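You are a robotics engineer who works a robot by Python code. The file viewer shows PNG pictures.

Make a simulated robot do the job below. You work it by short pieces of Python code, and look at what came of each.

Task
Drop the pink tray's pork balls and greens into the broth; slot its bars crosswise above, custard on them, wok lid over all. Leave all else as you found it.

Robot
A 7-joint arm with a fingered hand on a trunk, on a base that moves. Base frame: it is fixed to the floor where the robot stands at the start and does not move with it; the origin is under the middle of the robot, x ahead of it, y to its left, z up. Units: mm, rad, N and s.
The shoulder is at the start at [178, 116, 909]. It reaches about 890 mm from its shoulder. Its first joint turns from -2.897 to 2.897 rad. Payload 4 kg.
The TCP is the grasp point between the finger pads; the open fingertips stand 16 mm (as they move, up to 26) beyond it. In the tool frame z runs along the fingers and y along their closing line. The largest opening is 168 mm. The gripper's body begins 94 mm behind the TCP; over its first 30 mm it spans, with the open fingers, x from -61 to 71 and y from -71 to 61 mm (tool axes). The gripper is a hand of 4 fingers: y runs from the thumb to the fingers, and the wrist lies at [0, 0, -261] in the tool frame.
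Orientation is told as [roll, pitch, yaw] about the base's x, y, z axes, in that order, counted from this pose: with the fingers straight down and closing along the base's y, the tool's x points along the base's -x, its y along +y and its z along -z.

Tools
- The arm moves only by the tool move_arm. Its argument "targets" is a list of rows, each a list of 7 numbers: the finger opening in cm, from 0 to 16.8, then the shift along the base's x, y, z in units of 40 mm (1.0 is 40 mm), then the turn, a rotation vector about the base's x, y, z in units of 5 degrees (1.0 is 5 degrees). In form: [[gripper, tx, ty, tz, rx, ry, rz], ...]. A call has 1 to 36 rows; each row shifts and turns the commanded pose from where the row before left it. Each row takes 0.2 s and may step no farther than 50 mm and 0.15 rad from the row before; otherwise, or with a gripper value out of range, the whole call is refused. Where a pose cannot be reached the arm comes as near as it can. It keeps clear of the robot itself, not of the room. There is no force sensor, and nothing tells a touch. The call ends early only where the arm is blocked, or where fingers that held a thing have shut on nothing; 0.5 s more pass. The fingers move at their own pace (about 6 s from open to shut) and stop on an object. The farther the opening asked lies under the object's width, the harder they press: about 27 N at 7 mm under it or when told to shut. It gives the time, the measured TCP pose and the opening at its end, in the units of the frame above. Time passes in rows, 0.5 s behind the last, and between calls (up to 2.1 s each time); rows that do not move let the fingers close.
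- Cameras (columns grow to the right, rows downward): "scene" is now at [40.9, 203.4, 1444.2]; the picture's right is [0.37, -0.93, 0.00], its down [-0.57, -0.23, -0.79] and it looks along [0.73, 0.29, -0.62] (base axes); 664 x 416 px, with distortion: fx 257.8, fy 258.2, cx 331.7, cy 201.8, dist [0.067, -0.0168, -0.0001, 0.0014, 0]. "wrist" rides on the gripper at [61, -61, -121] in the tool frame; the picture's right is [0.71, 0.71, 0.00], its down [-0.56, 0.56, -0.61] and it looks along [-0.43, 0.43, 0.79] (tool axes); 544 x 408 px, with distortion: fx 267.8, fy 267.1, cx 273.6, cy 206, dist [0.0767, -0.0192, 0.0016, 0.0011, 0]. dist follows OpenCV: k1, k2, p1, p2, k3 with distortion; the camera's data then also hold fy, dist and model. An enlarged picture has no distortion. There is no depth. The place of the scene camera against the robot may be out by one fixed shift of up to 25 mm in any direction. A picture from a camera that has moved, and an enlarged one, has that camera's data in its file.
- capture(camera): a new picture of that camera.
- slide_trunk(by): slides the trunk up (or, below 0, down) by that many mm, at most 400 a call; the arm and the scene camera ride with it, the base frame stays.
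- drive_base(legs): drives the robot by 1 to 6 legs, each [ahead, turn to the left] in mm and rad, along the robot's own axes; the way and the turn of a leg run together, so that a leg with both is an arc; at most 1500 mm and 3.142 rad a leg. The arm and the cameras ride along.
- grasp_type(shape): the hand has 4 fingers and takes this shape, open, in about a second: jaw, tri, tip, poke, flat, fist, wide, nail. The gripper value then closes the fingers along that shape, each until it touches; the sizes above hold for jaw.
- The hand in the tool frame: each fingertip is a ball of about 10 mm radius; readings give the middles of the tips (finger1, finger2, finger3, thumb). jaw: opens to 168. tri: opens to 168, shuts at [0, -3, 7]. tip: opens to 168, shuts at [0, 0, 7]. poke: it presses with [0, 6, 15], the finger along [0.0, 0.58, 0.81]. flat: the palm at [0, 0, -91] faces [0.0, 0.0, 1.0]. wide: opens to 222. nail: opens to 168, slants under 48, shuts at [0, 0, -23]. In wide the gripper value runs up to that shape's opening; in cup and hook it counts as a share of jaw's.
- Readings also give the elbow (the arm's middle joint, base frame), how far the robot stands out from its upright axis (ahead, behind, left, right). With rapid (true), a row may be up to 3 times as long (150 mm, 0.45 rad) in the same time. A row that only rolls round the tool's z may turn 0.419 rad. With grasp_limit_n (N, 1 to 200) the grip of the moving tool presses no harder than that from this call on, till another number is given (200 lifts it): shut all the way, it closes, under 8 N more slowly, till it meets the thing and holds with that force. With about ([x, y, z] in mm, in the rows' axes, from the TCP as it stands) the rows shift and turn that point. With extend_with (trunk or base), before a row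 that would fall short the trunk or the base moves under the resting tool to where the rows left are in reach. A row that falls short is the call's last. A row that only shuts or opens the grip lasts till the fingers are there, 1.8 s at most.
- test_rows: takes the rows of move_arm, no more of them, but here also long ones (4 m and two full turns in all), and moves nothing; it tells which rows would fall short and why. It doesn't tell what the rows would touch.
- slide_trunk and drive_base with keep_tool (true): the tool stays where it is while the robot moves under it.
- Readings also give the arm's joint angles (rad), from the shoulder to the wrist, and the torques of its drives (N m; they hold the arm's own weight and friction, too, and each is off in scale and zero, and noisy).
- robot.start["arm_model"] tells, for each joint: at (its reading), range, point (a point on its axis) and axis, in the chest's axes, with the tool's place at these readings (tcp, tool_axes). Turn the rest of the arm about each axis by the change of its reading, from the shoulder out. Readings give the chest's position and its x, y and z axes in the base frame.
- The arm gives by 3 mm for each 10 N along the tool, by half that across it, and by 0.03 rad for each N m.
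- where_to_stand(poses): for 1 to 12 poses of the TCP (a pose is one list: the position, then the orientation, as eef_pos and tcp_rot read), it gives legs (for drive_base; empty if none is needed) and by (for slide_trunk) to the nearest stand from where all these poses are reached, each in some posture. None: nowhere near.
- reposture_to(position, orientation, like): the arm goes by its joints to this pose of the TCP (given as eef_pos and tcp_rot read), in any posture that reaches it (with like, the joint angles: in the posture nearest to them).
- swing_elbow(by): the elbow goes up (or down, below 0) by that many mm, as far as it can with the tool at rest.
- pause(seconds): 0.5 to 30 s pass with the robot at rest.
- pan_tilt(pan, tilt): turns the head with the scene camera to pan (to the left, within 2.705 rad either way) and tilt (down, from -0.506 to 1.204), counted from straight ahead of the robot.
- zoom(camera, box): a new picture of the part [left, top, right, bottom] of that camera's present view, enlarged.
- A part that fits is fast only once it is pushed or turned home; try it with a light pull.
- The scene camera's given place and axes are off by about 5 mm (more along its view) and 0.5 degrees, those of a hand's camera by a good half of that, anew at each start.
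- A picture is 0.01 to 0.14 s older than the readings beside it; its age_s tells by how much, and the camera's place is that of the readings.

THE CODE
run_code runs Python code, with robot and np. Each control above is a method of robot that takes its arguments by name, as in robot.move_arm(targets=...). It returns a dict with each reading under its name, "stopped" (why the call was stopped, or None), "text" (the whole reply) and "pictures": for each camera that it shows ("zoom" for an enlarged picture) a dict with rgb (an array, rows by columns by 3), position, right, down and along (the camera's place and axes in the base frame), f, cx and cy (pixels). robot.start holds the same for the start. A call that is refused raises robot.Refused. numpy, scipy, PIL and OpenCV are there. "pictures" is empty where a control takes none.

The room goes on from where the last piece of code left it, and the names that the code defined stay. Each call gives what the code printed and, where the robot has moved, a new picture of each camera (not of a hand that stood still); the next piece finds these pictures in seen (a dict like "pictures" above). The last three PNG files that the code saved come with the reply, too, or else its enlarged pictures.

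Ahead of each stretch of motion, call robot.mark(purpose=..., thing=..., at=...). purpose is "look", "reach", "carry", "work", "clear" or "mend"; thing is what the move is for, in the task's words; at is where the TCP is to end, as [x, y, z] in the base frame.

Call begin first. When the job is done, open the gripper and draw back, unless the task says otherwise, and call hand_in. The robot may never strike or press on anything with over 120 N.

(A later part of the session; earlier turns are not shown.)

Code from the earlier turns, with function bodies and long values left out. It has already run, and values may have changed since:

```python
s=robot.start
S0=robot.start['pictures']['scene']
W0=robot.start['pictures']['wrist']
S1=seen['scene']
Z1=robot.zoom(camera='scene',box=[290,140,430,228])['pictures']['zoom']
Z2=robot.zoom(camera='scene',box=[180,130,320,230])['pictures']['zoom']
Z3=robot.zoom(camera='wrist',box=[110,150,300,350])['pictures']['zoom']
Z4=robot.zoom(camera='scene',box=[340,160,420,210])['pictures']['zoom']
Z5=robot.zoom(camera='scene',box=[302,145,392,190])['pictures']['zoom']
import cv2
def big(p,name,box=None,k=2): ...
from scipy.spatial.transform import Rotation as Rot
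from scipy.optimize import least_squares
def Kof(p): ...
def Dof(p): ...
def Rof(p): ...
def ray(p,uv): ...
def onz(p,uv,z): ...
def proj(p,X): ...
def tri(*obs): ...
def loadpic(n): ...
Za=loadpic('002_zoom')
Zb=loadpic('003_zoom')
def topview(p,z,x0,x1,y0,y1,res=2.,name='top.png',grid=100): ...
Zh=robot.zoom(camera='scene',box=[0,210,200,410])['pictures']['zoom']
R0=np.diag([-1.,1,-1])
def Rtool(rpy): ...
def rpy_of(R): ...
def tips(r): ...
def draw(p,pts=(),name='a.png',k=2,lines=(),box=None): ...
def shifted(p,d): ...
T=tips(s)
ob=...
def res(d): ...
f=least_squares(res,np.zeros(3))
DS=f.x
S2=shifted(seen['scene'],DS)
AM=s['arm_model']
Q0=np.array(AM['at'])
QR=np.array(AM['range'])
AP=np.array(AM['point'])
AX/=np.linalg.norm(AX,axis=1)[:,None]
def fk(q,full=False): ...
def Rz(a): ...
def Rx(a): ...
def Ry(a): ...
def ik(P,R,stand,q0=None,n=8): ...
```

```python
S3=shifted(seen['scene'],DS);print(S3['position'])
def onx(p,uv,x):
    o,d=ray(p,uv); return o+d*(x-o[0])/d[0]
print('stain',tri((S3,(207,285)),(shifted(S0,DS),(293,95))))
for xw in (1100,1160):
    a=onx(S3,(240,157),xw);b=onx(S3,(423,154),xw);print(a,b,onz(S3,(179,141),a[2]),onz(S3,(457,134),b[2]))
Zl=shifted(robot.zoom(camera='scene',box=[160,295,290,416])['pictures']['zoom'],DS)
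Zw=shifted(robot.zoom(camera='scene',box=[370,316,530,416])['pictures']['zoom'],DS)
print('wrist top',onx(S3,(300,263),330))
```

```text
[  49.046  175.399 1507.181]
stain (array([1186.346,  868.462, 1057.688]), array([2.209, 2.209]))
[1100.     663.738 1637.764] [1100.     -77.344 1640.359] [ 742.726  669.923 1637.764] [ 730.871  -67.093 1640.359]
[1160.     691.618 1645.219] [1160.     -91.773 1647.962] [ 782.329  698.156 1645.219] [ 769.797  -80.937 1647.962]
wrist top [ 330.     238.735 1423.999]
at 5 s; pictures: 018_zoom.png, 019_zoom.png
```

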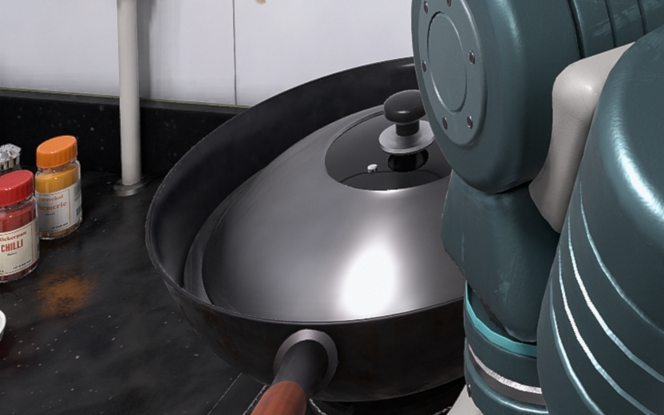

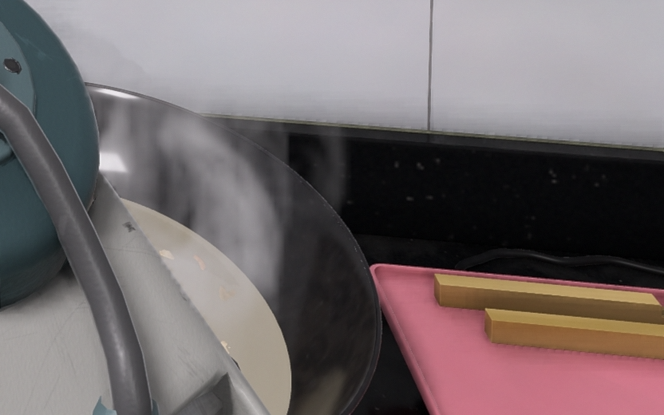

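```python
robot.mark(purpose="reach", thing="custard", at=[605,-124,1232])
r=robot.slide_trunk(by=105);print(r['text'])
r=robot.drive_base(legs=[[0,-0.6],[268,0]]);print(r['text'])
r=robot.pan_tilt(pan=0.25,tilt=0.85);print(r['text'])
```

```text
time_s: 6.5
eef_pos: [304.1, 240.7, 1233.1]
tcp_rot: [0.002, 0.001, 0.001]
opening: 167.9
shape: jaw
fingertips: [[93.4, 0.2, 6.6], [0.9, 93.1, 6.5], [-93.5, -0.3, 6.7], [0.2, -92.6, 6.8]]
joint angles: [-0.777, 0.0, -0.417, 1.583, 0.0, 1.976, -0.794]
joint torques: [0.43, 0.02, -1.35, -5.81, 0.02, 0.22, -0.02]
elbow: [128.7, 66.7, 1346.9]
trunk travel left (down, up): [-577.0, 13.0]
robot x, y, heading: [-0.7, -1.4, 0.001]
stands out: [409.0, 255.0, 345.0, 267.0]
chest position: [1.0, 1.1, 1094.0]
chest axes: [[1.0, 0.0, -0.0001], [0.0, 1.0, -0.0002], [0.0001, 0.0002, 1.0]]
head pan, tilt: [0.098, 0.051]
time_s: 10.1
eef_pos: [604.7, -118.3, 1233.1]
tcp_rot: [-0.002, -0.001, -0.588]
opening: 167.9
shape: jaw
fingertips: [[93.4, 0.2, 6.6], [0.9, 93.1, 6.5], [-93.5, -0.3, 6.7], [0.2, -92.6, 6.8]]
joint angles: [-0.777, 0.0, -0.417, 1.58, 0.0, 1.979, -0.794]
joint torques: [0.27, 0.7, -1.33, -5.3, -0.02, -0.12, -0.02]
elbow: [362.1, -165.0, 1350.1]
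trunk travel left (down, up): [-577.0, 13.0]
robot x, y, heading: [223.2, -150.9, -0.589]
stands out: [407.0, 261.0, 344.0, 267.0]
chest position: [220.7, -149.2, 1093.6]
chest axes: [[0.8314, -0.5556, 0.001], [0.5556, 0.8314, -0.0001], [-0.0007, 0.0007, 1.0]]
head pan, tilt: [0.098, 0.051]
time_s: 11.6
eef_pos: [607.0, -118.8, 1233.2]
tcp_rot: [-0.002, -0.001, -0.589]
opening: 167.9
shape: jaw
fingertips: [[93.4, 0.2, 6.6], [0.9, 93.1, 6.5], [-93.5, -0.3, 6.7], [0.2, -92.6, 6.8]]
joint angles: [-0.777, 0.0, -0.417, 1.58, 0.0, 1.977, -0.794]
joint torques: [0.37, 0.08, -1.57, -5.67, 0.02, 0.1, -0.04]
elbow: [362.1, -165.0, 1350.1]
trunk travel left (down, up): [-577.0, 13.0]
robot x, y, heading: [222.9, -150.8, -0.589]
stands out: [408.0, 261.0, 344.0, 267.0]
chest position: [221.2, -149.5, 1093.6]
chest axes: [[0.831, -0.5562, 0.0], [0.5562, 0.831, -0.0001], [0.0001, 0.0001, 1.0]]
head pan, tilt: [0.25, 0.848]
at 12 s; pictures: scene, wrist
```

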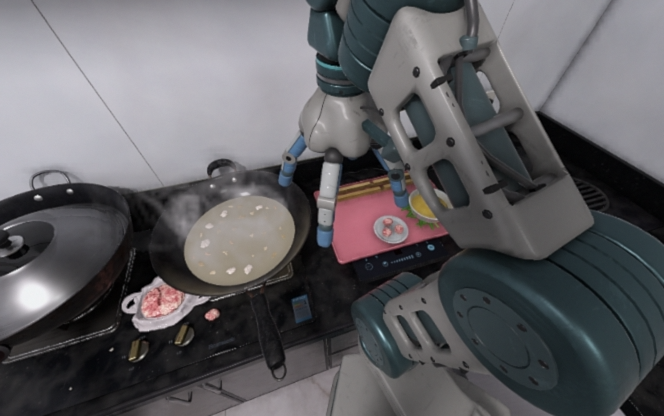

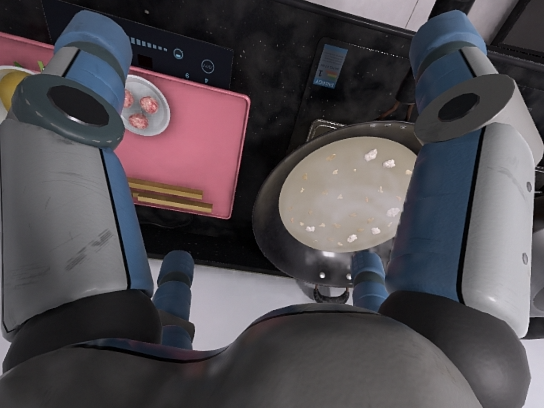

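```python
S4=seen['scene'];W4=seen['wrist'];r4=r
def zm(c,box): return robot.zoom(camera=c,box=box)['pictures']['zoom']
A1=zm('scene',[305,165,465,265]);A2=zm('wrist',[90,60,290,230]);A3=zm('scene',[110,150,350,300])
big(A1,'a.png');big(A2,'b.png');big(A3,'c.png')
```

```text
at 12 s; pictures: a.png, b.png, c.png
```

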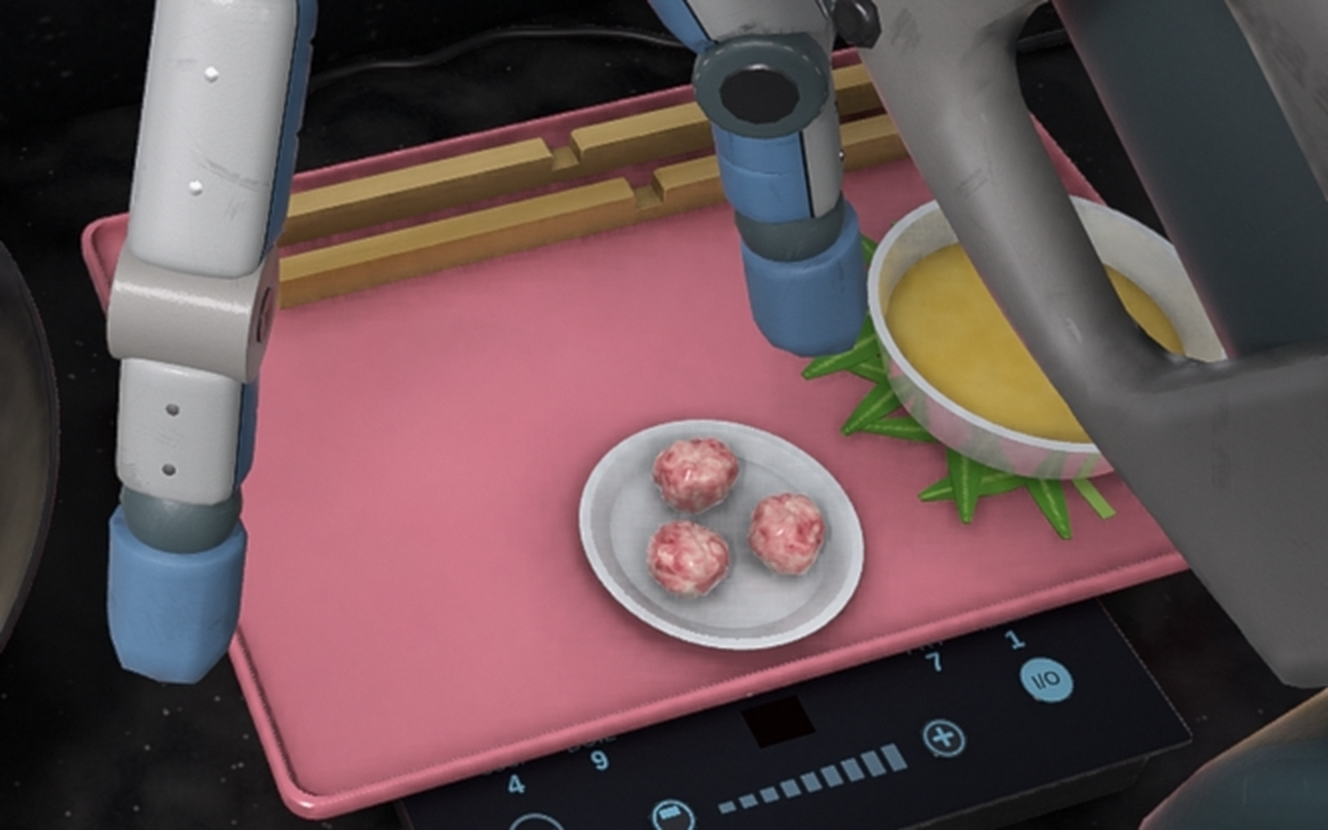

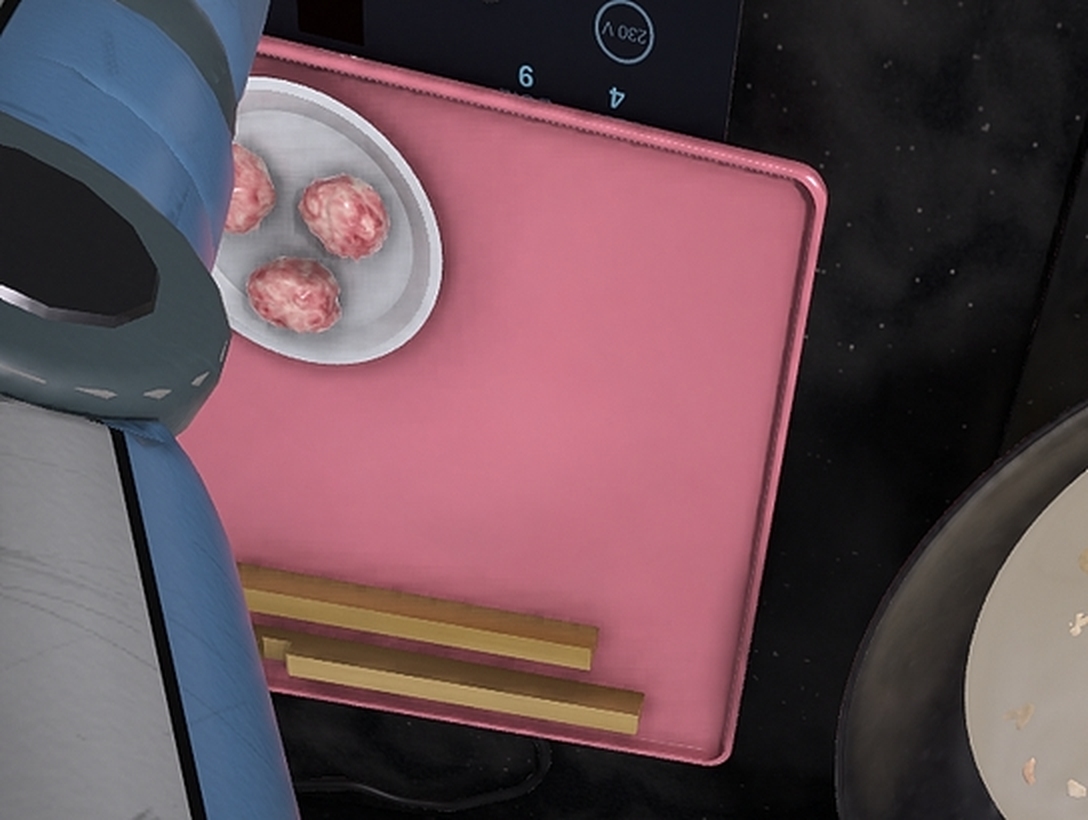

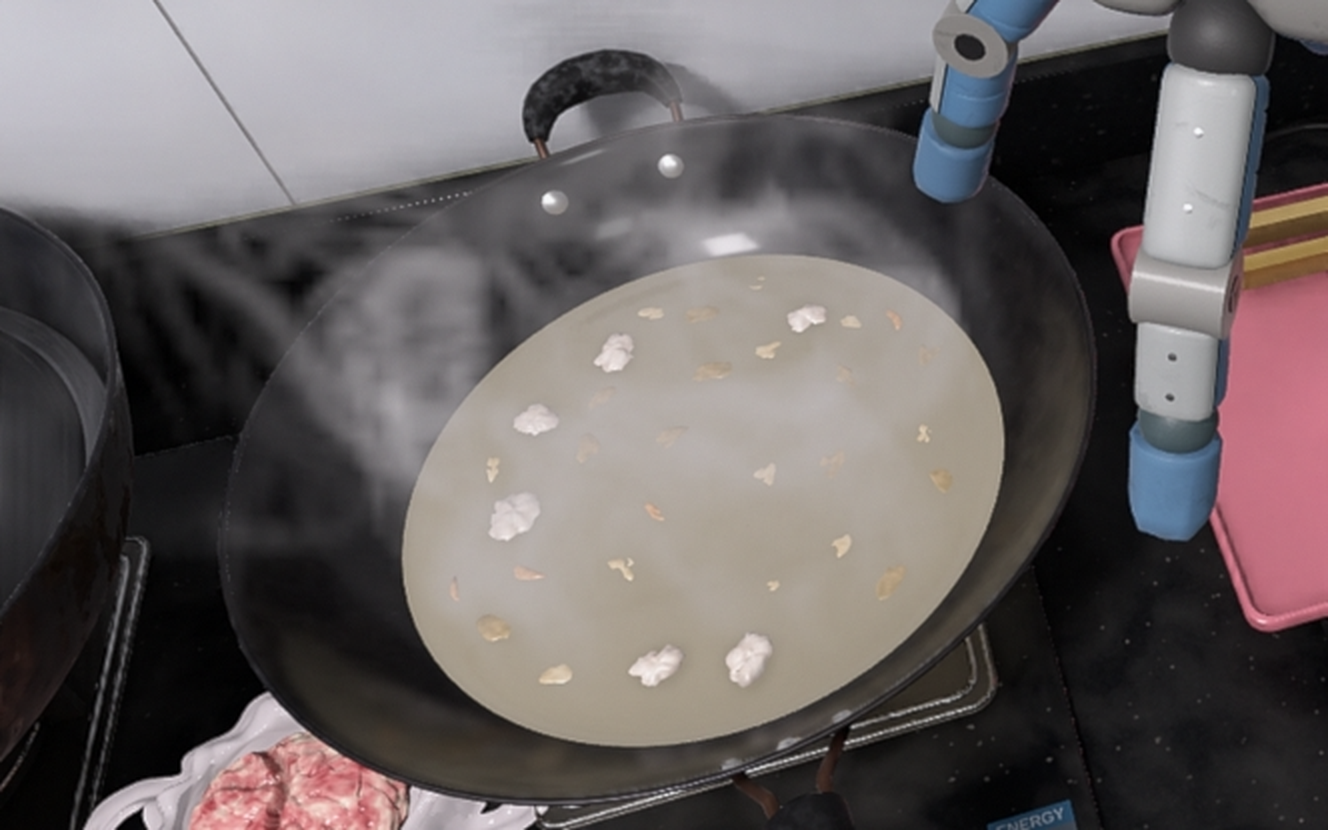

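```python
A4=zm('wrist',[220,110,460,310]);A5=zm('scene',[110,270,330,410]);A6=zm('scene',[0,160,240,350])
big(A4,'a.png');big(A5,'b.png');big(A6,'c.png')
```

```text
at 12 s; pictures: a.png, b.png, c.png
```

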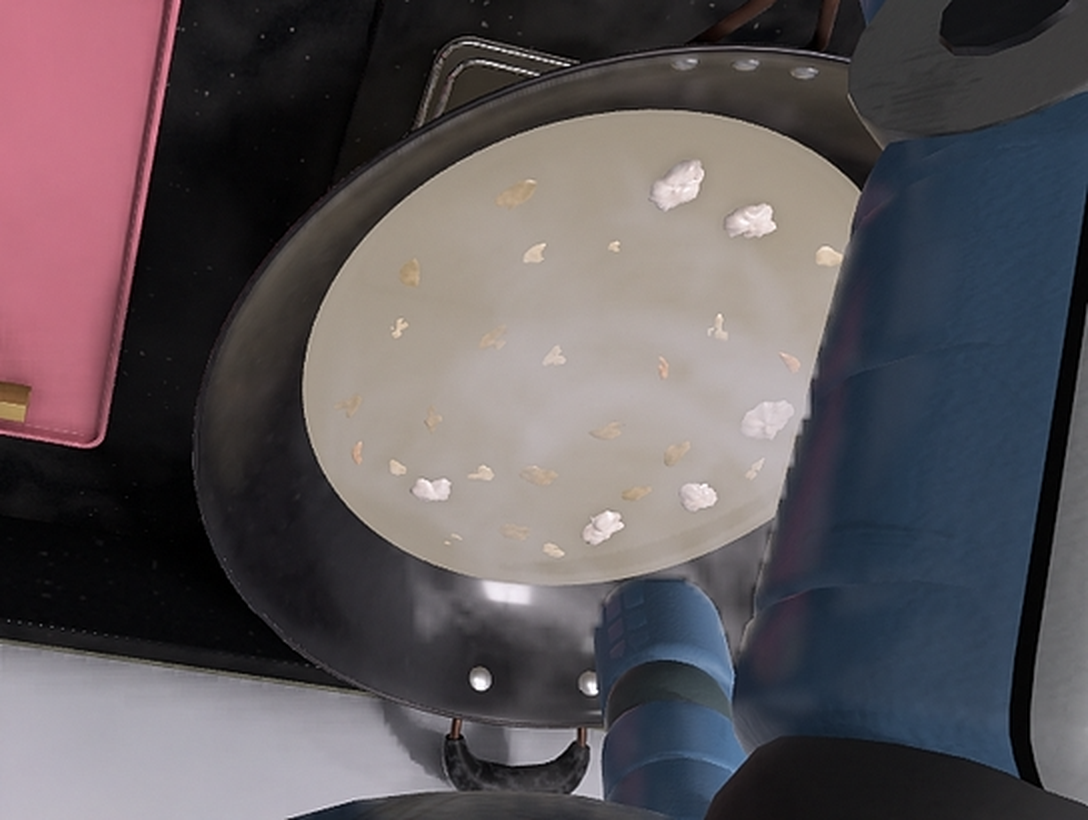

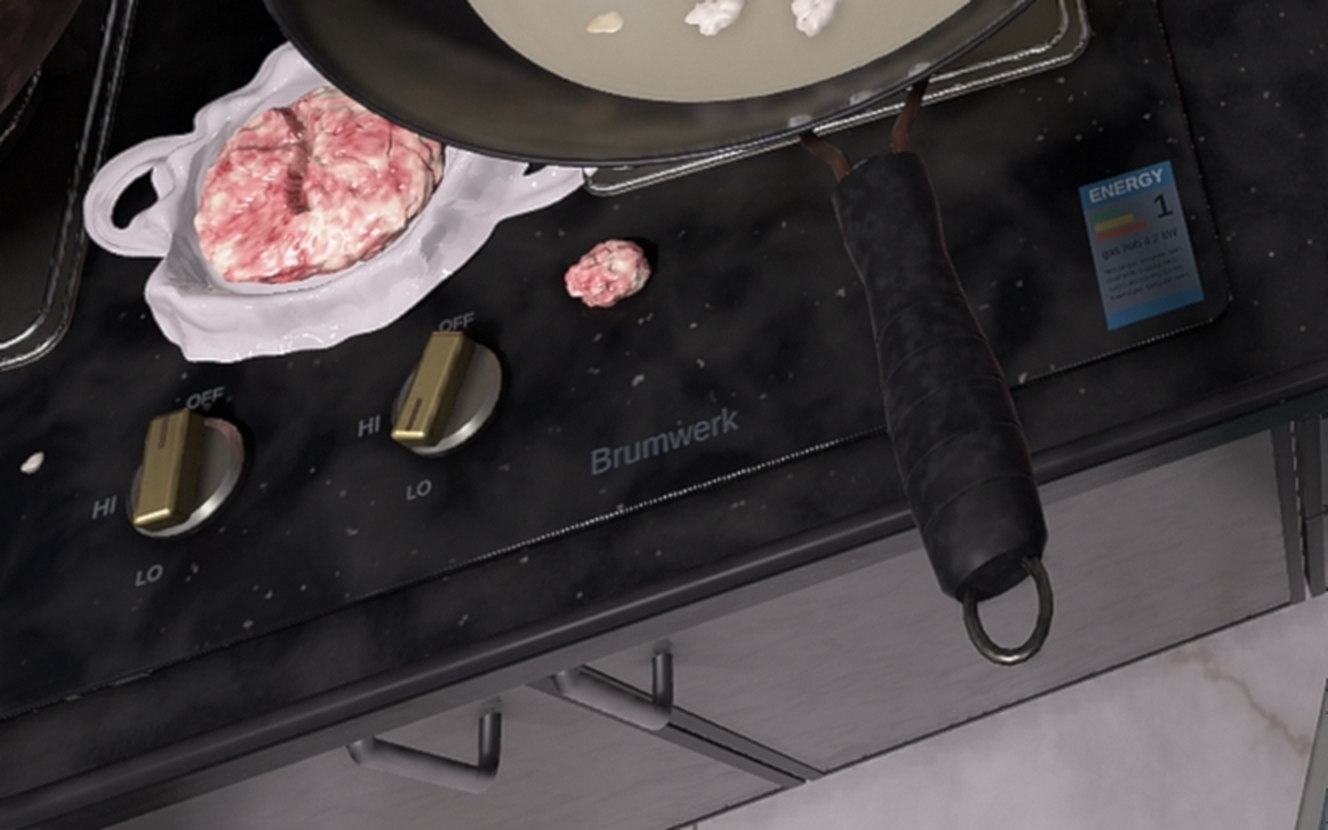

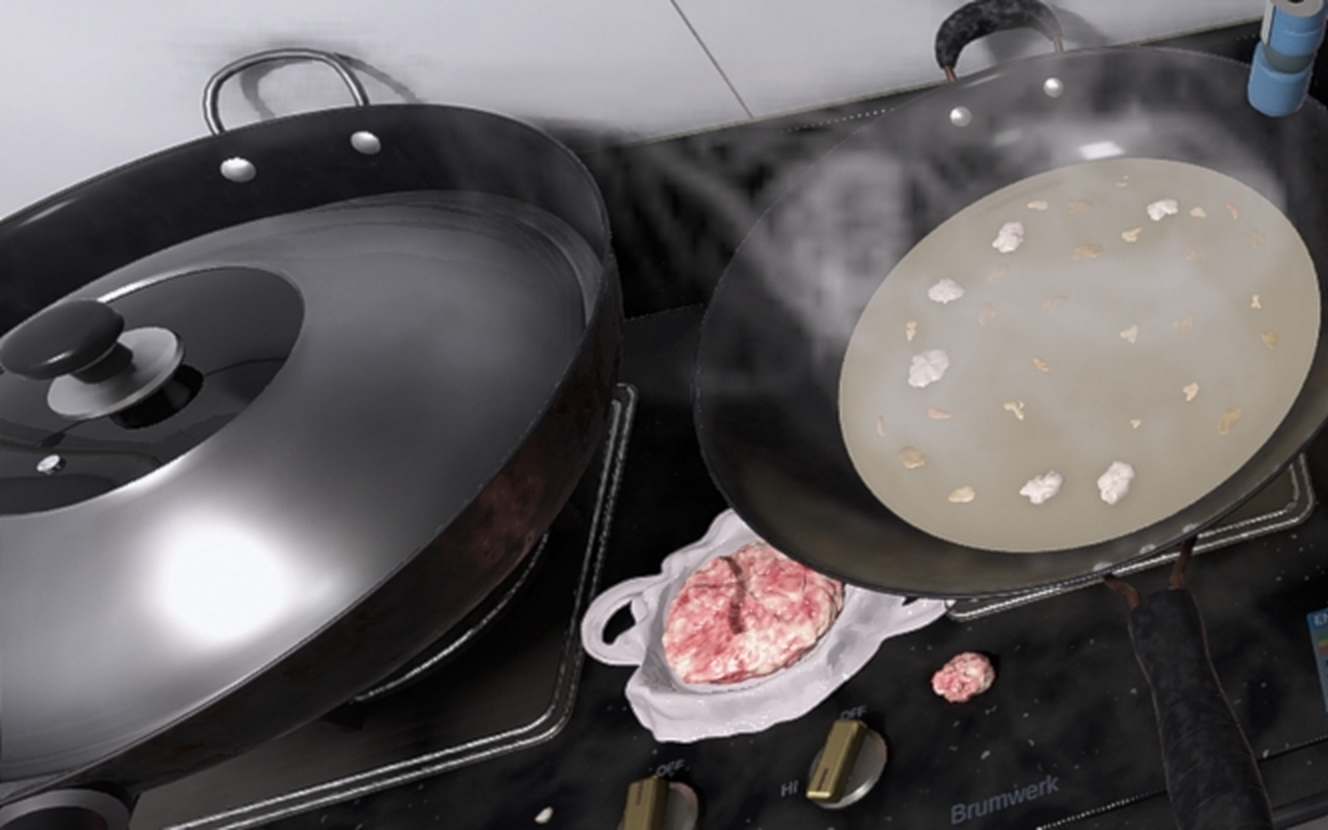

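```python
PIC={}
def reg(n,p,kind,pose,head): PIC[n]=dict(p=p,kind=kind,pose=pose,head=head)
H1=-0.589
for n,p,k,po,h in [('Za',Za,'s','s0',0),('Zb',Zb,'s','s0',0),('S0',S0,'s','s0',0),('Z1',Z1,'s','s1',0),('Z2',Z2,'s','s1',0),('Z4',Z4,'s','s1',0),('Z5',Z5,'s','s1',0),('Zh',Zh,'s','s1',0),('Z3',Z3,'w','w0',0),
  ('Zw',shifted(Zw,-DS),'s','s3',0),('Zl',shifted(Zl,-DS),'s','s3',0),('A1',A1,'s','s4',H1),('A3',A3,'s','s4',H1),('A5',A5,'s','s4',H1),('A6',A6,'s','s4',H1),('S4',S4,'s','s4',H1),('A2',A2,'w','w4',H1),('A4',A4,'w','w4',H1)]: reg(n,p,k,po,h)
h=lambda u,v:((u+.5)/2-.5,(v+.5)/2-.5)
OBS={
'd4':[('A1',h(516,784)),('A2',h(617,97)),('Z1',(249,335))],
'd9':[('A1',h(600,760)),('A2',h(526,76)),('Z4',h(167,810))],
'd7':[('A1',h(934,662)),('Z4',h(682,662))],'io':[('A1',h(1047,679)),('Z4',h(858,669))],'plus':[('A1',h(944,737)),('Z4',h(704,744))],
'stem':[('A1',h(1108,514)),('Z4',h(937,472))],'la':[('A1',h(1067,537)),('Z4',h(875,499))],'lb':[('A1',h(966,521)),('Z4',h(718,491))],'lc':[('A1',h(920,496)),('Z4',h(643,468))],'ld':[('A1',h(845,432)),('Z4',h(518,403))],'le':[('A1',h(803,375)),('Z4',h(450,345))],
'ball1':[('A1',h(688,558)),('A2',h(344,216)),('Z4',h(283,538))],'ball2':[('A1',h(696,474)),('A2',h(294,295)),('Z4',h(286,438))],'ball3':[('A1',h(787,533)),('Z4',h(434,499))],
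'Bn':[('A1',h(552,155)),('Z5',h(586,388)),('A2',h(287,655))],
'Btb':[('Z5',h(77,480)),('A2',h(637,734)),('Zw',(434,274))],'Btf':[('Z5',h(88,497)),('A2',h(640,713))],'Bbf':[('Z5',h(93,548)),('A2',h(644,693)),('Zw',(440,305))],
'Ftb':[('Z5',h(194,517)),('A2',h(590,670)),('Zw',(485,309))],'Ftf':[('Z5',h(209,535)),('A2',h(592,648))],'Fbf':[('Z5',h(212,587)),('A2',h(599,628)),('Zw',(492,342))],
'Fn':[('A1',h(634,193)),('Z5',h(707,420))],
'rivR':[('A3',h(670,165)),('A4',h(480,679)),('Z2',(245,141))],'rivL':[('A3',h(554,202)),('A4',h(590,684))],
'speck':[('A5',h(33,462)),('Za',h(551,562)),('Z3',(303,212))],'stray':[('A5',h(607,273)),('Za',h(852,638))],
'LO':[('A5',h(149,575)),('Zh',h(667,367)),('Z3',(299,160)),('Za',h(586,632))],'HI':[('A5',h(104,506)),('Zh',h(634,341)),('Z3',(297,186)),('Za',h(575,596))],
'vent':[('A6',h(51,464)),('Za',h(474,201)),('Zl',(372,168))],'r2L':[('A6',h(237,169)),('Za',h(557,127))],'r2R':[('A6',h(365,142)),('Za',h(627,138))],
}
for i,(a,b) in enumerate([((841,545),(535,253)),((773,585),(614,246)),((923,433),(399,327)),((851,321),(397,467)),((768,350),(482,473)),((654,512),(663,368)),((650,313),(553,550)),((528,573),(790,361)),((893,319),(357,452)),((492,469),(755,468))]): OBS[f'bit{i}']=[('A3',h(*a)),('A4',h(*b))]
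T4=tips(r4)
KNOWN=[('Zh',h(316,537),T[1]),('Zh',h(672,715),T[0]),('Za',h(458,635),T[1]),('Za',h(1011,795),T[3]),('A1',h(172,635),T4[0]),('A1',h(806,312),T4[3]),('A3',h(951,175),T4[1])]
CAL=dict(ds=np.zeros(3),s=np.zeros(6),w=np.zeros(6),pose={})
def corr(p,kind,head=None,pose=None,C=None):
    C=C or CAL; head=H1 if head is None else head
    R=Rof(p);U,_,Vt=np.linalg.svd(R);R=U@Vt;c=C[kind];pos=np.array(p['position'])+R.T@c[:3]
    if kind=='s': pos=pos+Rz(np.degrees(head))@C['ds']
    e=C['pose'].get(pose,np.zeros(6))
    R2=Rot.from_rotvec(c[3:]+e[3:]).as_matrix()@R
    q=dict(p);q.update(position=pos+e[:3],right=R2[0],down=R2[1],along=R2[2]);return q
def cp(n,C=None): d=PIC[n];return corr(d['p'],d['kind'],d['head'],d['pose'],C)
def bundle(verbose=True):
    global CAL,PTS
    poses=sorted({d['pose'] for d in PIC.values()})
    N={}
    def nrm(n,uv):
        if (n,uv) not in N:
            p=PIC[n]['p'];a=cv2.undistortPoints(np.array([[uv]],float),Kof(p),Dof(p))[0,0];v=np.array([a[0],a[1],1]);N[(n,uv)]=v/np.linalg.norm(v)
        return N[(n,uv)]
    sig=np.r_[[15]*3,4,4,7,[.008]*3,2.5,2.5,4,[.005]*3,np.concatenate([[1,1,1,.0015,.0015,.0015] if p[0]=='w' else [1,1,1,.002,.002,.002] for p in poses])]
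    def unpack(x):
        x=x*sig;return dict(ds=x[:3],s=x[3:9],w=x[9:15],pose={p:x[15+6*i:21+6*i] for i,p in enumerate(poses)})
    def f(x,ret=False):
        C=unpack(x);cs={n:cp(n,C) for n in PIC};cs={n:(c['position'],Rof(c).T) for n,c in cs.items()};out=[x];P={}
        for k,ob in OBS.items():
            O=np.array([cs[n][0] for n,uv in ob]);D=np.array([cs[n][1]@nrm(n,uv) for n,uv in ob])
            M=np.eye(3)-D[:,:,None]*D[:,None,:];X=np.linalg.solve(M.sum(0),np.einsum('nij,nj->i',M,O));e=np.einsum('nij,nj->ni',M,X-O)
            out.append(e.ravel()/0.5);P[k]=(X,np.linalg.norm(e,axis=1))
        for n,uv,X in KNOWN: out.append(np.cross(X-cs[n][0],cs[n][1]@nrm(n,uv))/2.)
        return P if ret else np.concatenate(out)
    o=least_squares(f,np.zeros(len(sig)),loss='soft_l1',f_scale=2);CAL=unpack(o.x);P=f(o.x,True);PTS={k:v[0] for k,v in P.items()}
    print('ds',CAL['ds'],'s',CAL['s'],'w',CAL['w'],'cost',o.cost)
    if verbose:
        for k,v in CAL['pose'].items():print(k,v)
        for k,v in P.items():print(k,v[0].round(1),v[1].round(1))
bundle()
```

```text
ds [ -4.759  -1.217 -15.7  ] s [ 3.214 -0.338 -4.407 -0.003  0.01   0.   ] w [-0.174  2.335  5.399 -0.001  0.001 -0.   ] cost 21.50584769575442
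s0 [-0.1    0.279 -0.705  0.     0.     0.   ]
s1 [-0.223  0.193  0.337 -0.     0.     0.001]
s3 [-0.209  0.318  0.148 -0.     0.001 -0.001]
s4 [-0.015 -1.062  0.122  0.    -0.001  0.   ]
w0 [ 0.141  0.176 -0.11  -0.     0.    -0.   ]
w4 [ 0.223 -0.009  0.098  0.    -0.     0.   ]
d4 [ 663.4 -224.7  850.9] [0.3 0.4 0.3]
d9 [ 662.4 -256.2  851.3] [0.1 0.1 0. ]
d7 [ 658.3 -386.8  851.9] [0. 0.]
io [ 638.7 -421.1  852. ] [0.1 0.1]
plus [ 630.1 -373.5  852.5] [0. 0.]
stem [ 691.7 -481.5  855.6] [0.1 0.1]
la [ 686.9 -459.7  857.3] [0. 0.]
lb [ 705.8 -428.2  857.4] [0.1 0.1]
lc [ 721.8 -417.9  857.3] [0.1 0.1]
ld [ 758.3 -406.1  857.8] [0.4 0.4]
le [ 790.3 -406.3  856.1] [0.1 0.1]
ball1 [ 717.7 -315.7  870.5] [0.1 0.1 0. ]
ball2 [ 750.2 -335.3  872.7] [0.4 0.4 0.3]
ball3 [ 715.4 -354.6  871.2] [0.1 0.1]
Bn [ 923.4 -356.1  872.6] [0.1 0.1 0.1]
Btb [ 938.6 -198.6  873.3] [0.5 0.2 0.2]
Btf [ 923.7 -197.2  875.8] [0.2 0.2]
Bbf [ 926.9 -198.6  856.9] [0.1 0.2 0.1]
Ftb [ 905.2 -221.6  872.8] [0.2 0.2 0.2]
Ftf [ 891.1 -220.6  874.9] [0. 0.]
Fbf [ 892.8 -221.4  856.7] [0.1 0.3 0.2]
Fn [ 891.1 -379.4  872.3] [0.3 0.3]
rivR [1038.6   89.2  930.1] [0.2 0.1 0.2]
rivL [1029.8  155.7  930.1] [0.4 0.4]
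speck [673.5 433.8 807.4] [0.4 0.4 0.7]
stray [670.3 206.2 815.3] [0.3 0.3]
LO [614.5 383.3 806.1] [0.4 0.3 1.2 0.8]
HI [647.1 404.6 805.3] [0.1 0.3 0.2 0.3]
vent [ 830.5  560.4 1014. ] [0.4 0.5 0.1]
r2L [1081.8  584.9  975.9] [0.1 0.1]
r2R [1083.6  514.7  974.7] [0.1 0.1]
bit0 [774.   40.3 885.7] [0.2 0.2]
bit1 [762.6  76.3 885.5] [0.1 0.1]
bit2 [828.7 -13.2 886.1] [0.4 0.4]
bit3 [920.7  10.  886.3] [0.3 0.3]
bit4 [916.1  58.3 885.5] [0. 0.]
bit5 [826.8 128.9 885.3] [0.3 0.3]
bit6 [969.2 119.9 883.3] [0. 0.]
bit7 [809.2 191.2 886.8] [0.1 0.1]
bit8 [919.  -13.2 880.8] [0.4 0.4]
bit9 [883.1 208.1 884.9] [0. 0.]
at 12 s; pictures: none, as the robot has not moved
```

```python
def circ(c,r,n=90):
    a=np.linspace(0,2*np.pi,n);return np.c_[c[0]+r*np.cos(a),c[1]+r*np.sin(a),np.full(n,c[2])]
def fitc(obs,x0,z=None,rad=None):
    rs=[ray(p,uv) for p,L in obs for uv in L];O=np.array([a for a,b in rs]);D=np.array([b for a,b in rs])
    def f(x):
        zz=x[2] if z is None else z
        P=O+D*((zz-O[:,2])/D[:,2])[:,None];return np.hypot(P[:,0]-x[0],P[:,1]-x[1])-(x[3] if rad is None else rad)
    o=least_squares(f,np.array(x0,float),loss='soft_l1');x=o.x
    if z is not None:x[2]=z
    if rad is not None:x[3]=rad
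    return x.round(1),round(float(np.std(o.fun)),2)
HH=lambda L:[h(*a) for a in L]
wokrim=fitc([(cp('A3'),HH([(220,545),(240,440),(270,378),(470,195),(760,113),(880,124),(1030,210),(1096,370),(1070,495),(1000,603),(900,692),(700,786),(560,806),(400,780),(270,695)])),(cp('A4'),HH([(700,47),(580,63),(420,129),(300,213),(230,310),(193,460),(240,597),(380,695),(540,725)])),(cp('Z2'),[(320,108),(450,128),(519,205),(490,272)])],[850,90,950,200]);print('wok rim',wokrim)
broth=fitc([(cp('A3'),HH([(402,560),(440,435),(560,317),(770,254),(920,290),(1004,440),(950,595),(820,703),(640,746),(470,695)])),(cp('A4'),HH([(660,110),(500,142),(370,230),(303,380),(380,530),(550,585),(740,538),(800,141)]))],[850,90,885,150]);print('broth',broth)
bowl=fitc([(cp('Z4'),HH([(531,170),(570,105),(660,66),(770,56),(900,72),(1020,123),(1093,215),(1040,297),(870,338),(700,312),(570,245)])),(cp('A1'),HH([(868,290),(885,238),(925,205),(885,355),(950,415),(1070,452),(1100,205),(1160,235)]))],[740,-490,900,75]);print('bowl rim',bowl)
cust=fitc([(cp('Z4'),HH([(572,215),(620,168),(760,138),(900,158),(1000,215),(1034,275)])),(cp('A1'),HH([(886,315),(905,270),(950,245),(1130,279),(1175,330)]))],[740,-490,880,65]);print('custard',cust)
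bb=fitc([(cp('Z4'),HH([(600,355),(680,402),(760,423),(840,428),(920,417),(990,385)])),(cp('A1'),HH([(905,410),(950,450),(1010,474),(1080,478)]))],[740,-490,860,60]);print('bowl base',bb)
plate=fitc([(cp('A1'),HH([(579,515),(620,440),(700,420),(810,462),(864,550),(820,630),(745,650),(630,610)])),(cp('A2'),HH([(265,76),(380,125),(443,255),(410,335),(335,365),(250,340)]))],[727,-335,865,55]);print('plate',plate)
for n,uv in dict(BRtb=(1062,262),BRtf=(1080,279),FRtb=(1182,291),FRtf=(1201,307),BLtb=(77,480),BLtf=(88,497),FLtb=(194,517),FLtf=(209,535),Fn1=(707,420),Fn2=(748,411),Fn1b=(690,404),Fn2b=(731,395),Bn1=(586,388),Bn2=(626,379)).items(): print(n,onz(cp('Z5'),h(*uv),874))
print('handle',[onz(cp('A5'),h(*uv),z) for uv,z in [((870,160),950),((1000,570),990),((1012,660),1000)]])
print('knob',tri((cp('A6'),h(60,338)),(cp('Za'),h(513,139)),(cp('Zl'),(405,105))))
draw(cp('Z4'),lines=[circ(x[0],x[0][3]) for x in (bowl,cust,bb,plate)],name='a.png')
draw(cp('A3'),lines=[circ(x[0],x[0][3]) for x in (wokrim,broth)],name='b.png')
A7=zm('scene',[355,170,405,201]);big(A7,'c.png')
```

```text
wok rim (array([844.8,  96.8, 950.3, 207.9]), 0.83)
broth (array([840.7,  96. , 890.7, 153.2]), 0.91)
bowl rim (array([ 758.2, -485.2,  897.6,   67.8]), 0.7)
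custard (array([ 760.1, -486.5,  878.4,   56.9]), 0.3)
bowl base (array([ 760.5, -486.8,  862.6,   55.9]), 0.2)
plate (array([ 727. , -334.2,  867.2,   52.1]), 0.85)
BRtb [ 927.663 -526.845  874.   ]
BRtf [ 915.499 -525.651  874.   ]
FRtb [ 894.883 -549.747  874.   ]
FRtf [ 883.535 -549.045  874.   ]
BLtb [ 937.17  -198.622  874.   ]
BLtf [ 926.862 -198.021  874.   ]
FLtb [ 903.385 -221.086  874.   ]
FLtf [ 892.475 -221.146  874.   ]
Fn1 [ 888.476 -378.289  874.   ]
Fn2 [ 887.885 -391.75   874.   ]
Fn1b [ 899.072 -378.326  874.   ]
Fn2b [ 898.517 -391.879  874.   ]
Bn1 [ 921.175 -355.     874.   ]
Bn2 [ 920.829 -368.293  874.   ]
handle [array([618.188,  71.3  , 950.   ]), array([464.865,  47.465, 990.   ]), array([ 440.314,   47.44 , 1000.   ])]
knob (array([ 879.656,  548.779, 1047.891]), array([0.215, 1.25 , 1.427]))
at 12 s; pictures: a.png, b.png, c.png
```

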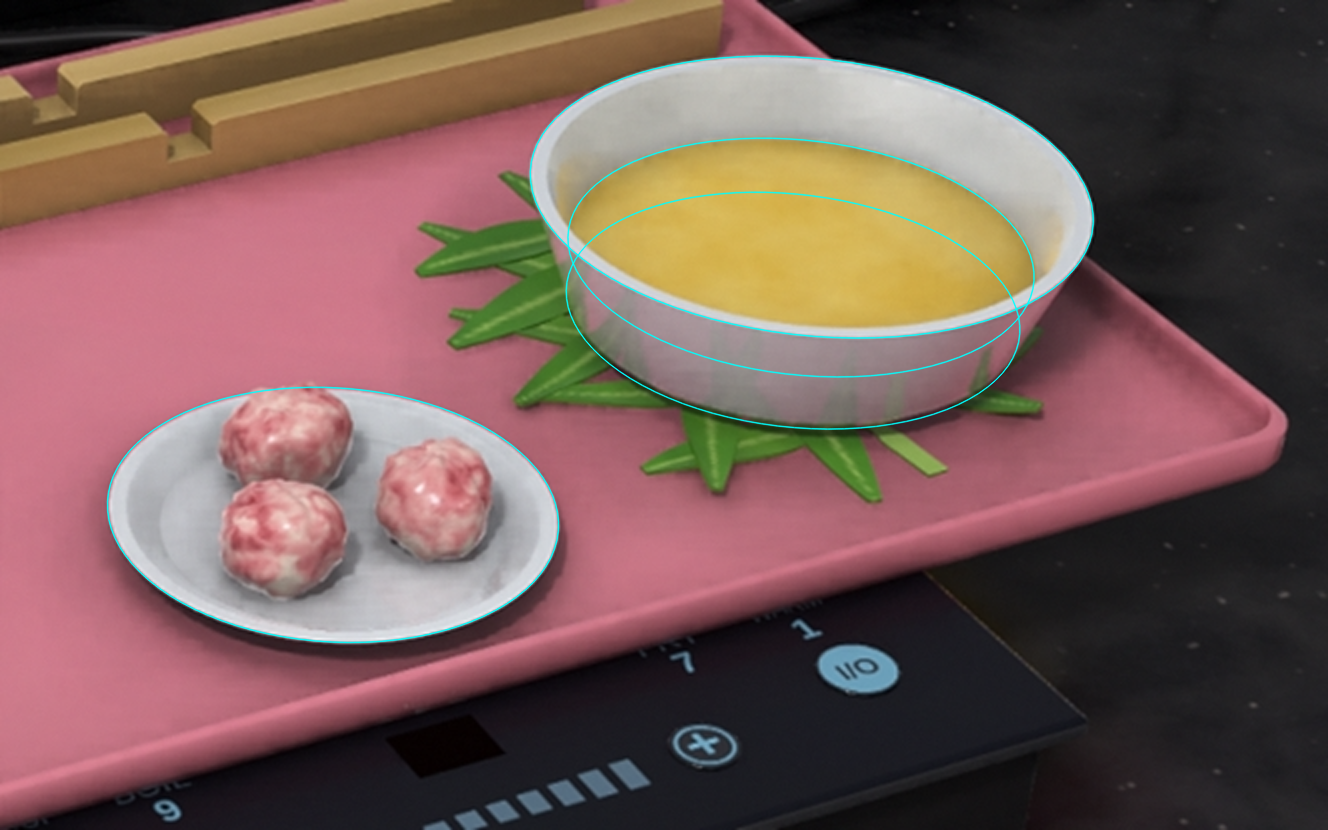

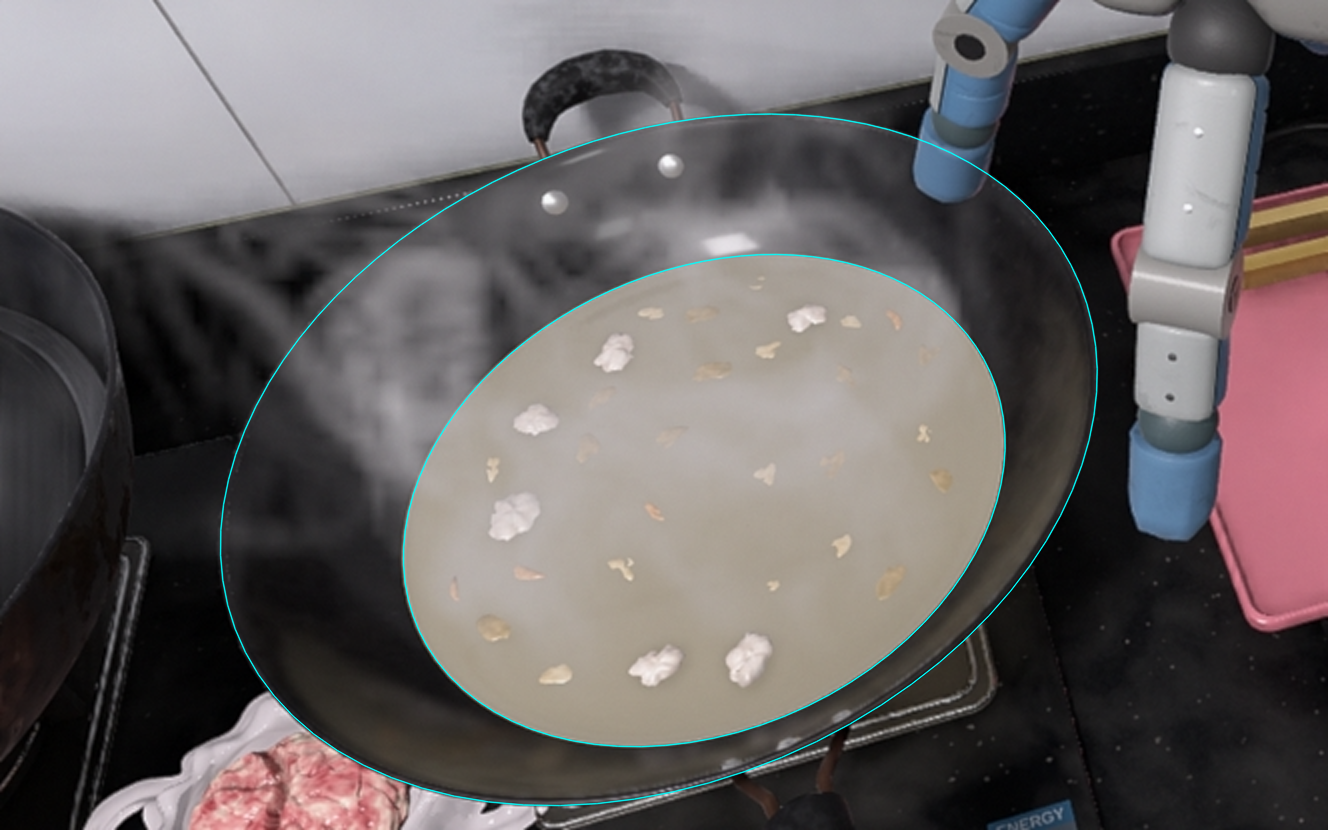

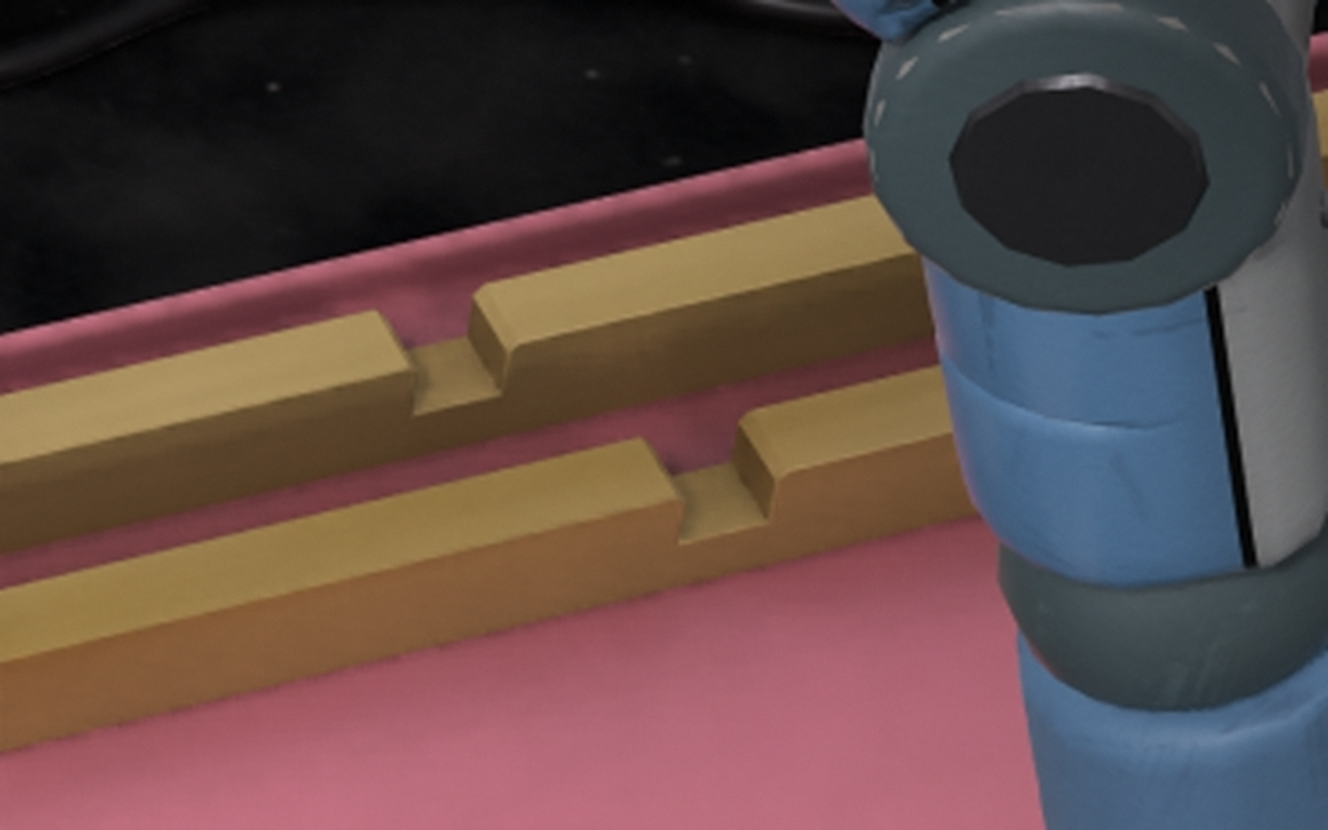

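```python
from scipy.spatial.transform import Slerp
ST=dict(p=np.array(r4['eef_pos'],float),R=Rtool(r4['tcp_rot']),g=168.,r=r4)
def Ryaw(a): return Rz(a)@R0
def plan(wps,blend=40,w=0.13):
    # wps: (pos,R or None,grip mm or None,speed mm/row)
    P=[ST['p']];Rs=[ST['R']];G=[ST['g']];V=[]
    for p,R,g,v in wps:
        P.append(np.array(p,float));Rs.append(Rs[-1] if R is None else R);G.append(G[-1] if g is None else g);V.append(v)
    n=len(V);L=[np.linalg.norm(P[i+1]-P[i]) for i in range(n)]
    u=np.linspace(0,n,200*n+1);seg=np.minimum(u.astype(int),n-1)
    X=np.array([P[i]+(P[i+1]-P[i])*(t-i) for t,i in zip(u,seg)])
    for k in range(1,n):
        if L[k-1]<1e-6 or L[k]<1e-6 or blend==0: continue
        a=min(.5,blend/L[k-1]);b=min(.5,blend/L[k]);A=P[k]+(P[k-1]-P[k])*a;B=P[k]+(P[k+1]-P[k])*b
        m=(u>=k-a)&(u<=k+b);t=np.where(u[m]<k,.5*(u[m]-k+a)/a,.5+.5*(u[m]-k)/b)[:,None];X[m]=(1-t)**2*A+2*t*(1-t)*P[k]+t**2*B
    sl=Slerp(np.arange(n+1),Rot.from_matrix(np.array(Rs)));RR=sl(u)
    dt=np.maximum(np.linalg.norm(np.diff(X,axis=0),axis=1)/np.array(V)[seg[:-1]],(RR[1:]*RR[:-1].inv()).magnitude()/w)+1e-9
    tt=np.r_[0,np.cumsum(dt)];N=max(1,int(np.ceil(tt[-1]+1.8))) if tt[-1]>.5 else 1
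    ww=np.array([min(1,.38*(i+1),.38*(N-i)) for i in range(N)]);ts=np.r_[0,np.cumsum(ww)]/ww.sum()*tt[-1]
    us=np.clip(np.interp(ts,tt,u),0,n);Xs=np.c_[[np.interp(us,u,X[:,j]) for j in range(3)]].T;Rr=sl(us)
    rows=[[G[min(int((us[i]+us[i+1])/2),n-1)+1]/10,*((Xs[i+1]-Xs[i])/40),*(np.degrees((Rr[i+1]*Rr[i].inv()).as_rotvec())/5)] for i in range(N)]
    return [[float(x) for x in r_] for r_ in rows]
def show(r):
    ST['r']=r
    print('t',r['time_s'],'stop',r['stopped'],'pos',r['eef_pos'],'err',(np.array(r['eef_pos'])-ST['p']).round(1),'roterr',np.degrees(Rot.from_matrix(Rtool(r['tcp_rot'])@ST['R'].T).as_rotvec()).round(2),'open',r['opening'],'\n tips',r['fingertips'],'\n q',r['joint angles'],'tq',r['joint torques'],'chest',r['chest position'])
def run(rows,**kw):
    for i in range(0,len(rows),36):
        ch=rows[i:i+36];r=robot.move_arm(targets=ch,**kw)
        for a in ch:
            ST['p']=ST['p']+40*np.array(a[1:4]);ST['R']=Rot.from_rotvec(np.radians(5*np.array(a[4:]))).as_matrix()@ST['R'];ST['g']=a[0]*10
        show(r)
        if r['stopped']:
            print(r['text']);ST['p']=np.array(r['eef_pos'],float);ST['R']=Rtool(r['tcp_rot']);raise RuntimeError('stopped')
    return r
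def go(*wps,blend=40,w=0.13,**kw): return run(plan(wps,blend,w),**kw)
def grip(g,n=1,**kw): return run([[g/10,0,0,0,0,0,0]]*n,**kw)
def test(*wps,**kw):
    rows=plan(wps,**kw);print(len(rows),robot.test_rows(targets=rows[:36])['text'])
b2=PTS['ball2']
test(((b2[0],b2[1],1010),Ryaw(-3),60,45),((b2[0],b2[1],950),None,42,35))
robot.mark(purpose="reach", thing="pork ball", at=[750,-335,878])
show(robot.grasp_type(shape='tip'))
r=go(((b2[0],b2[1],1010),Ryaw(-3),42,30),((b2[0],b2[1],950),None,42,20))
```

```text
12 every row is in reach
fingertips at the last pose, as now bent (base frame): [[656.0, -331.0, 944.0], [754.0, -243.0, 944.0], [842.0, -340.0, 944.0], [745.0, -428.0, 943.0]]
t 12.5 stop None pos [607.0, -118.8, 1233.2] err [0. 0. 0.] roterr [0. 0. 0.] open 167.9 
 tips [[122.3, -0.1, -11.3], [0.9, 93.1, 6.5], [-121.8, -0.3, -11.1], [0.2, -92.6, 6.8]] 
 q [-0.777, 0.0, -0.417, 1.58, 0.0, 1.977, -0.794] tq [0.33, 0.07, -1.51, -5.62, 0.02, 0.07, -0.04] chest [221.2, -149.5, 1093.6]
t 16.4 stop None pos [749.7, -334.5, 951.9] err [-0.5  0.8  1.9] roterr [ 0.23 -0.07 -0.27] open 41.6 
 tips [[124.1, -0.4, -12.8], [0.2, 30.2, 7.2], [-123.7, 0.7, -13.6], [0.1, -30.3, 7.0]] 
 q [-0.197, -0.122, 0.175, 2.002, -0.007, 0.967, -1.782] tq [0.4, -0.09, -7.78, -5.73, 0.13, 0.05, -0.04] chest [221.1, -149.6, 1093.6]
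at 16 s; pictures: scene, wrist
```

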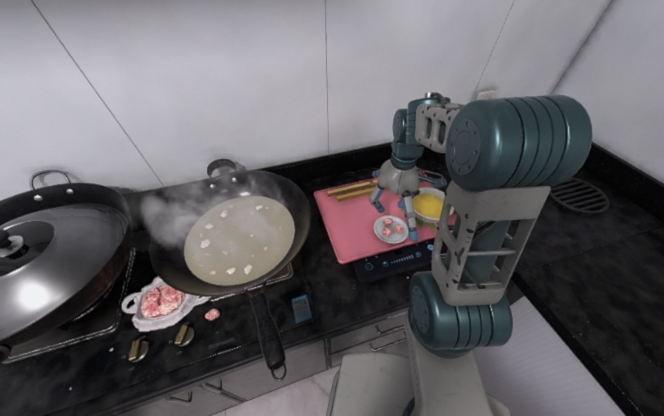

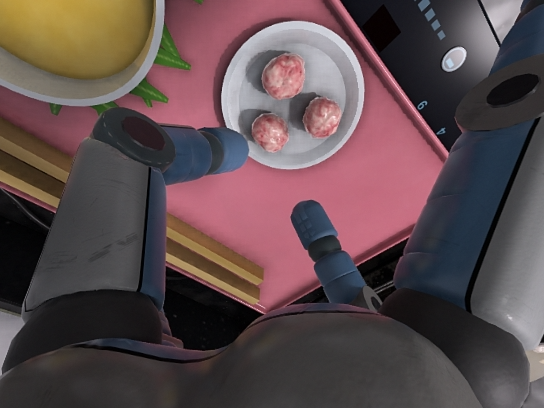

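```python
r5=r;W5=seen['wrist'];B1=zm('wrist',[140,0,490,260]);B2=zm('scene',[340,170,460,250])
draw(corr(B1,'w'),[PTS[k] for k in('ball1','ball2','ball3','d4','d9','ld','le')]+list(tips(r)),'a.png')
draw(corr(B2,'s',pose='s4'),list(tips(r)),'b.png')
B3=zm('wrist',[140,190,380,340]);draw(corr(B3,'w'),[PTS[k] for k in('Btb','Btf','Bbf','Ftb','Ftf','Fbf')]+list(tips(r)),'c.png')
```

```text
at 16 s; pictures: a.png, b.png, c.png
```

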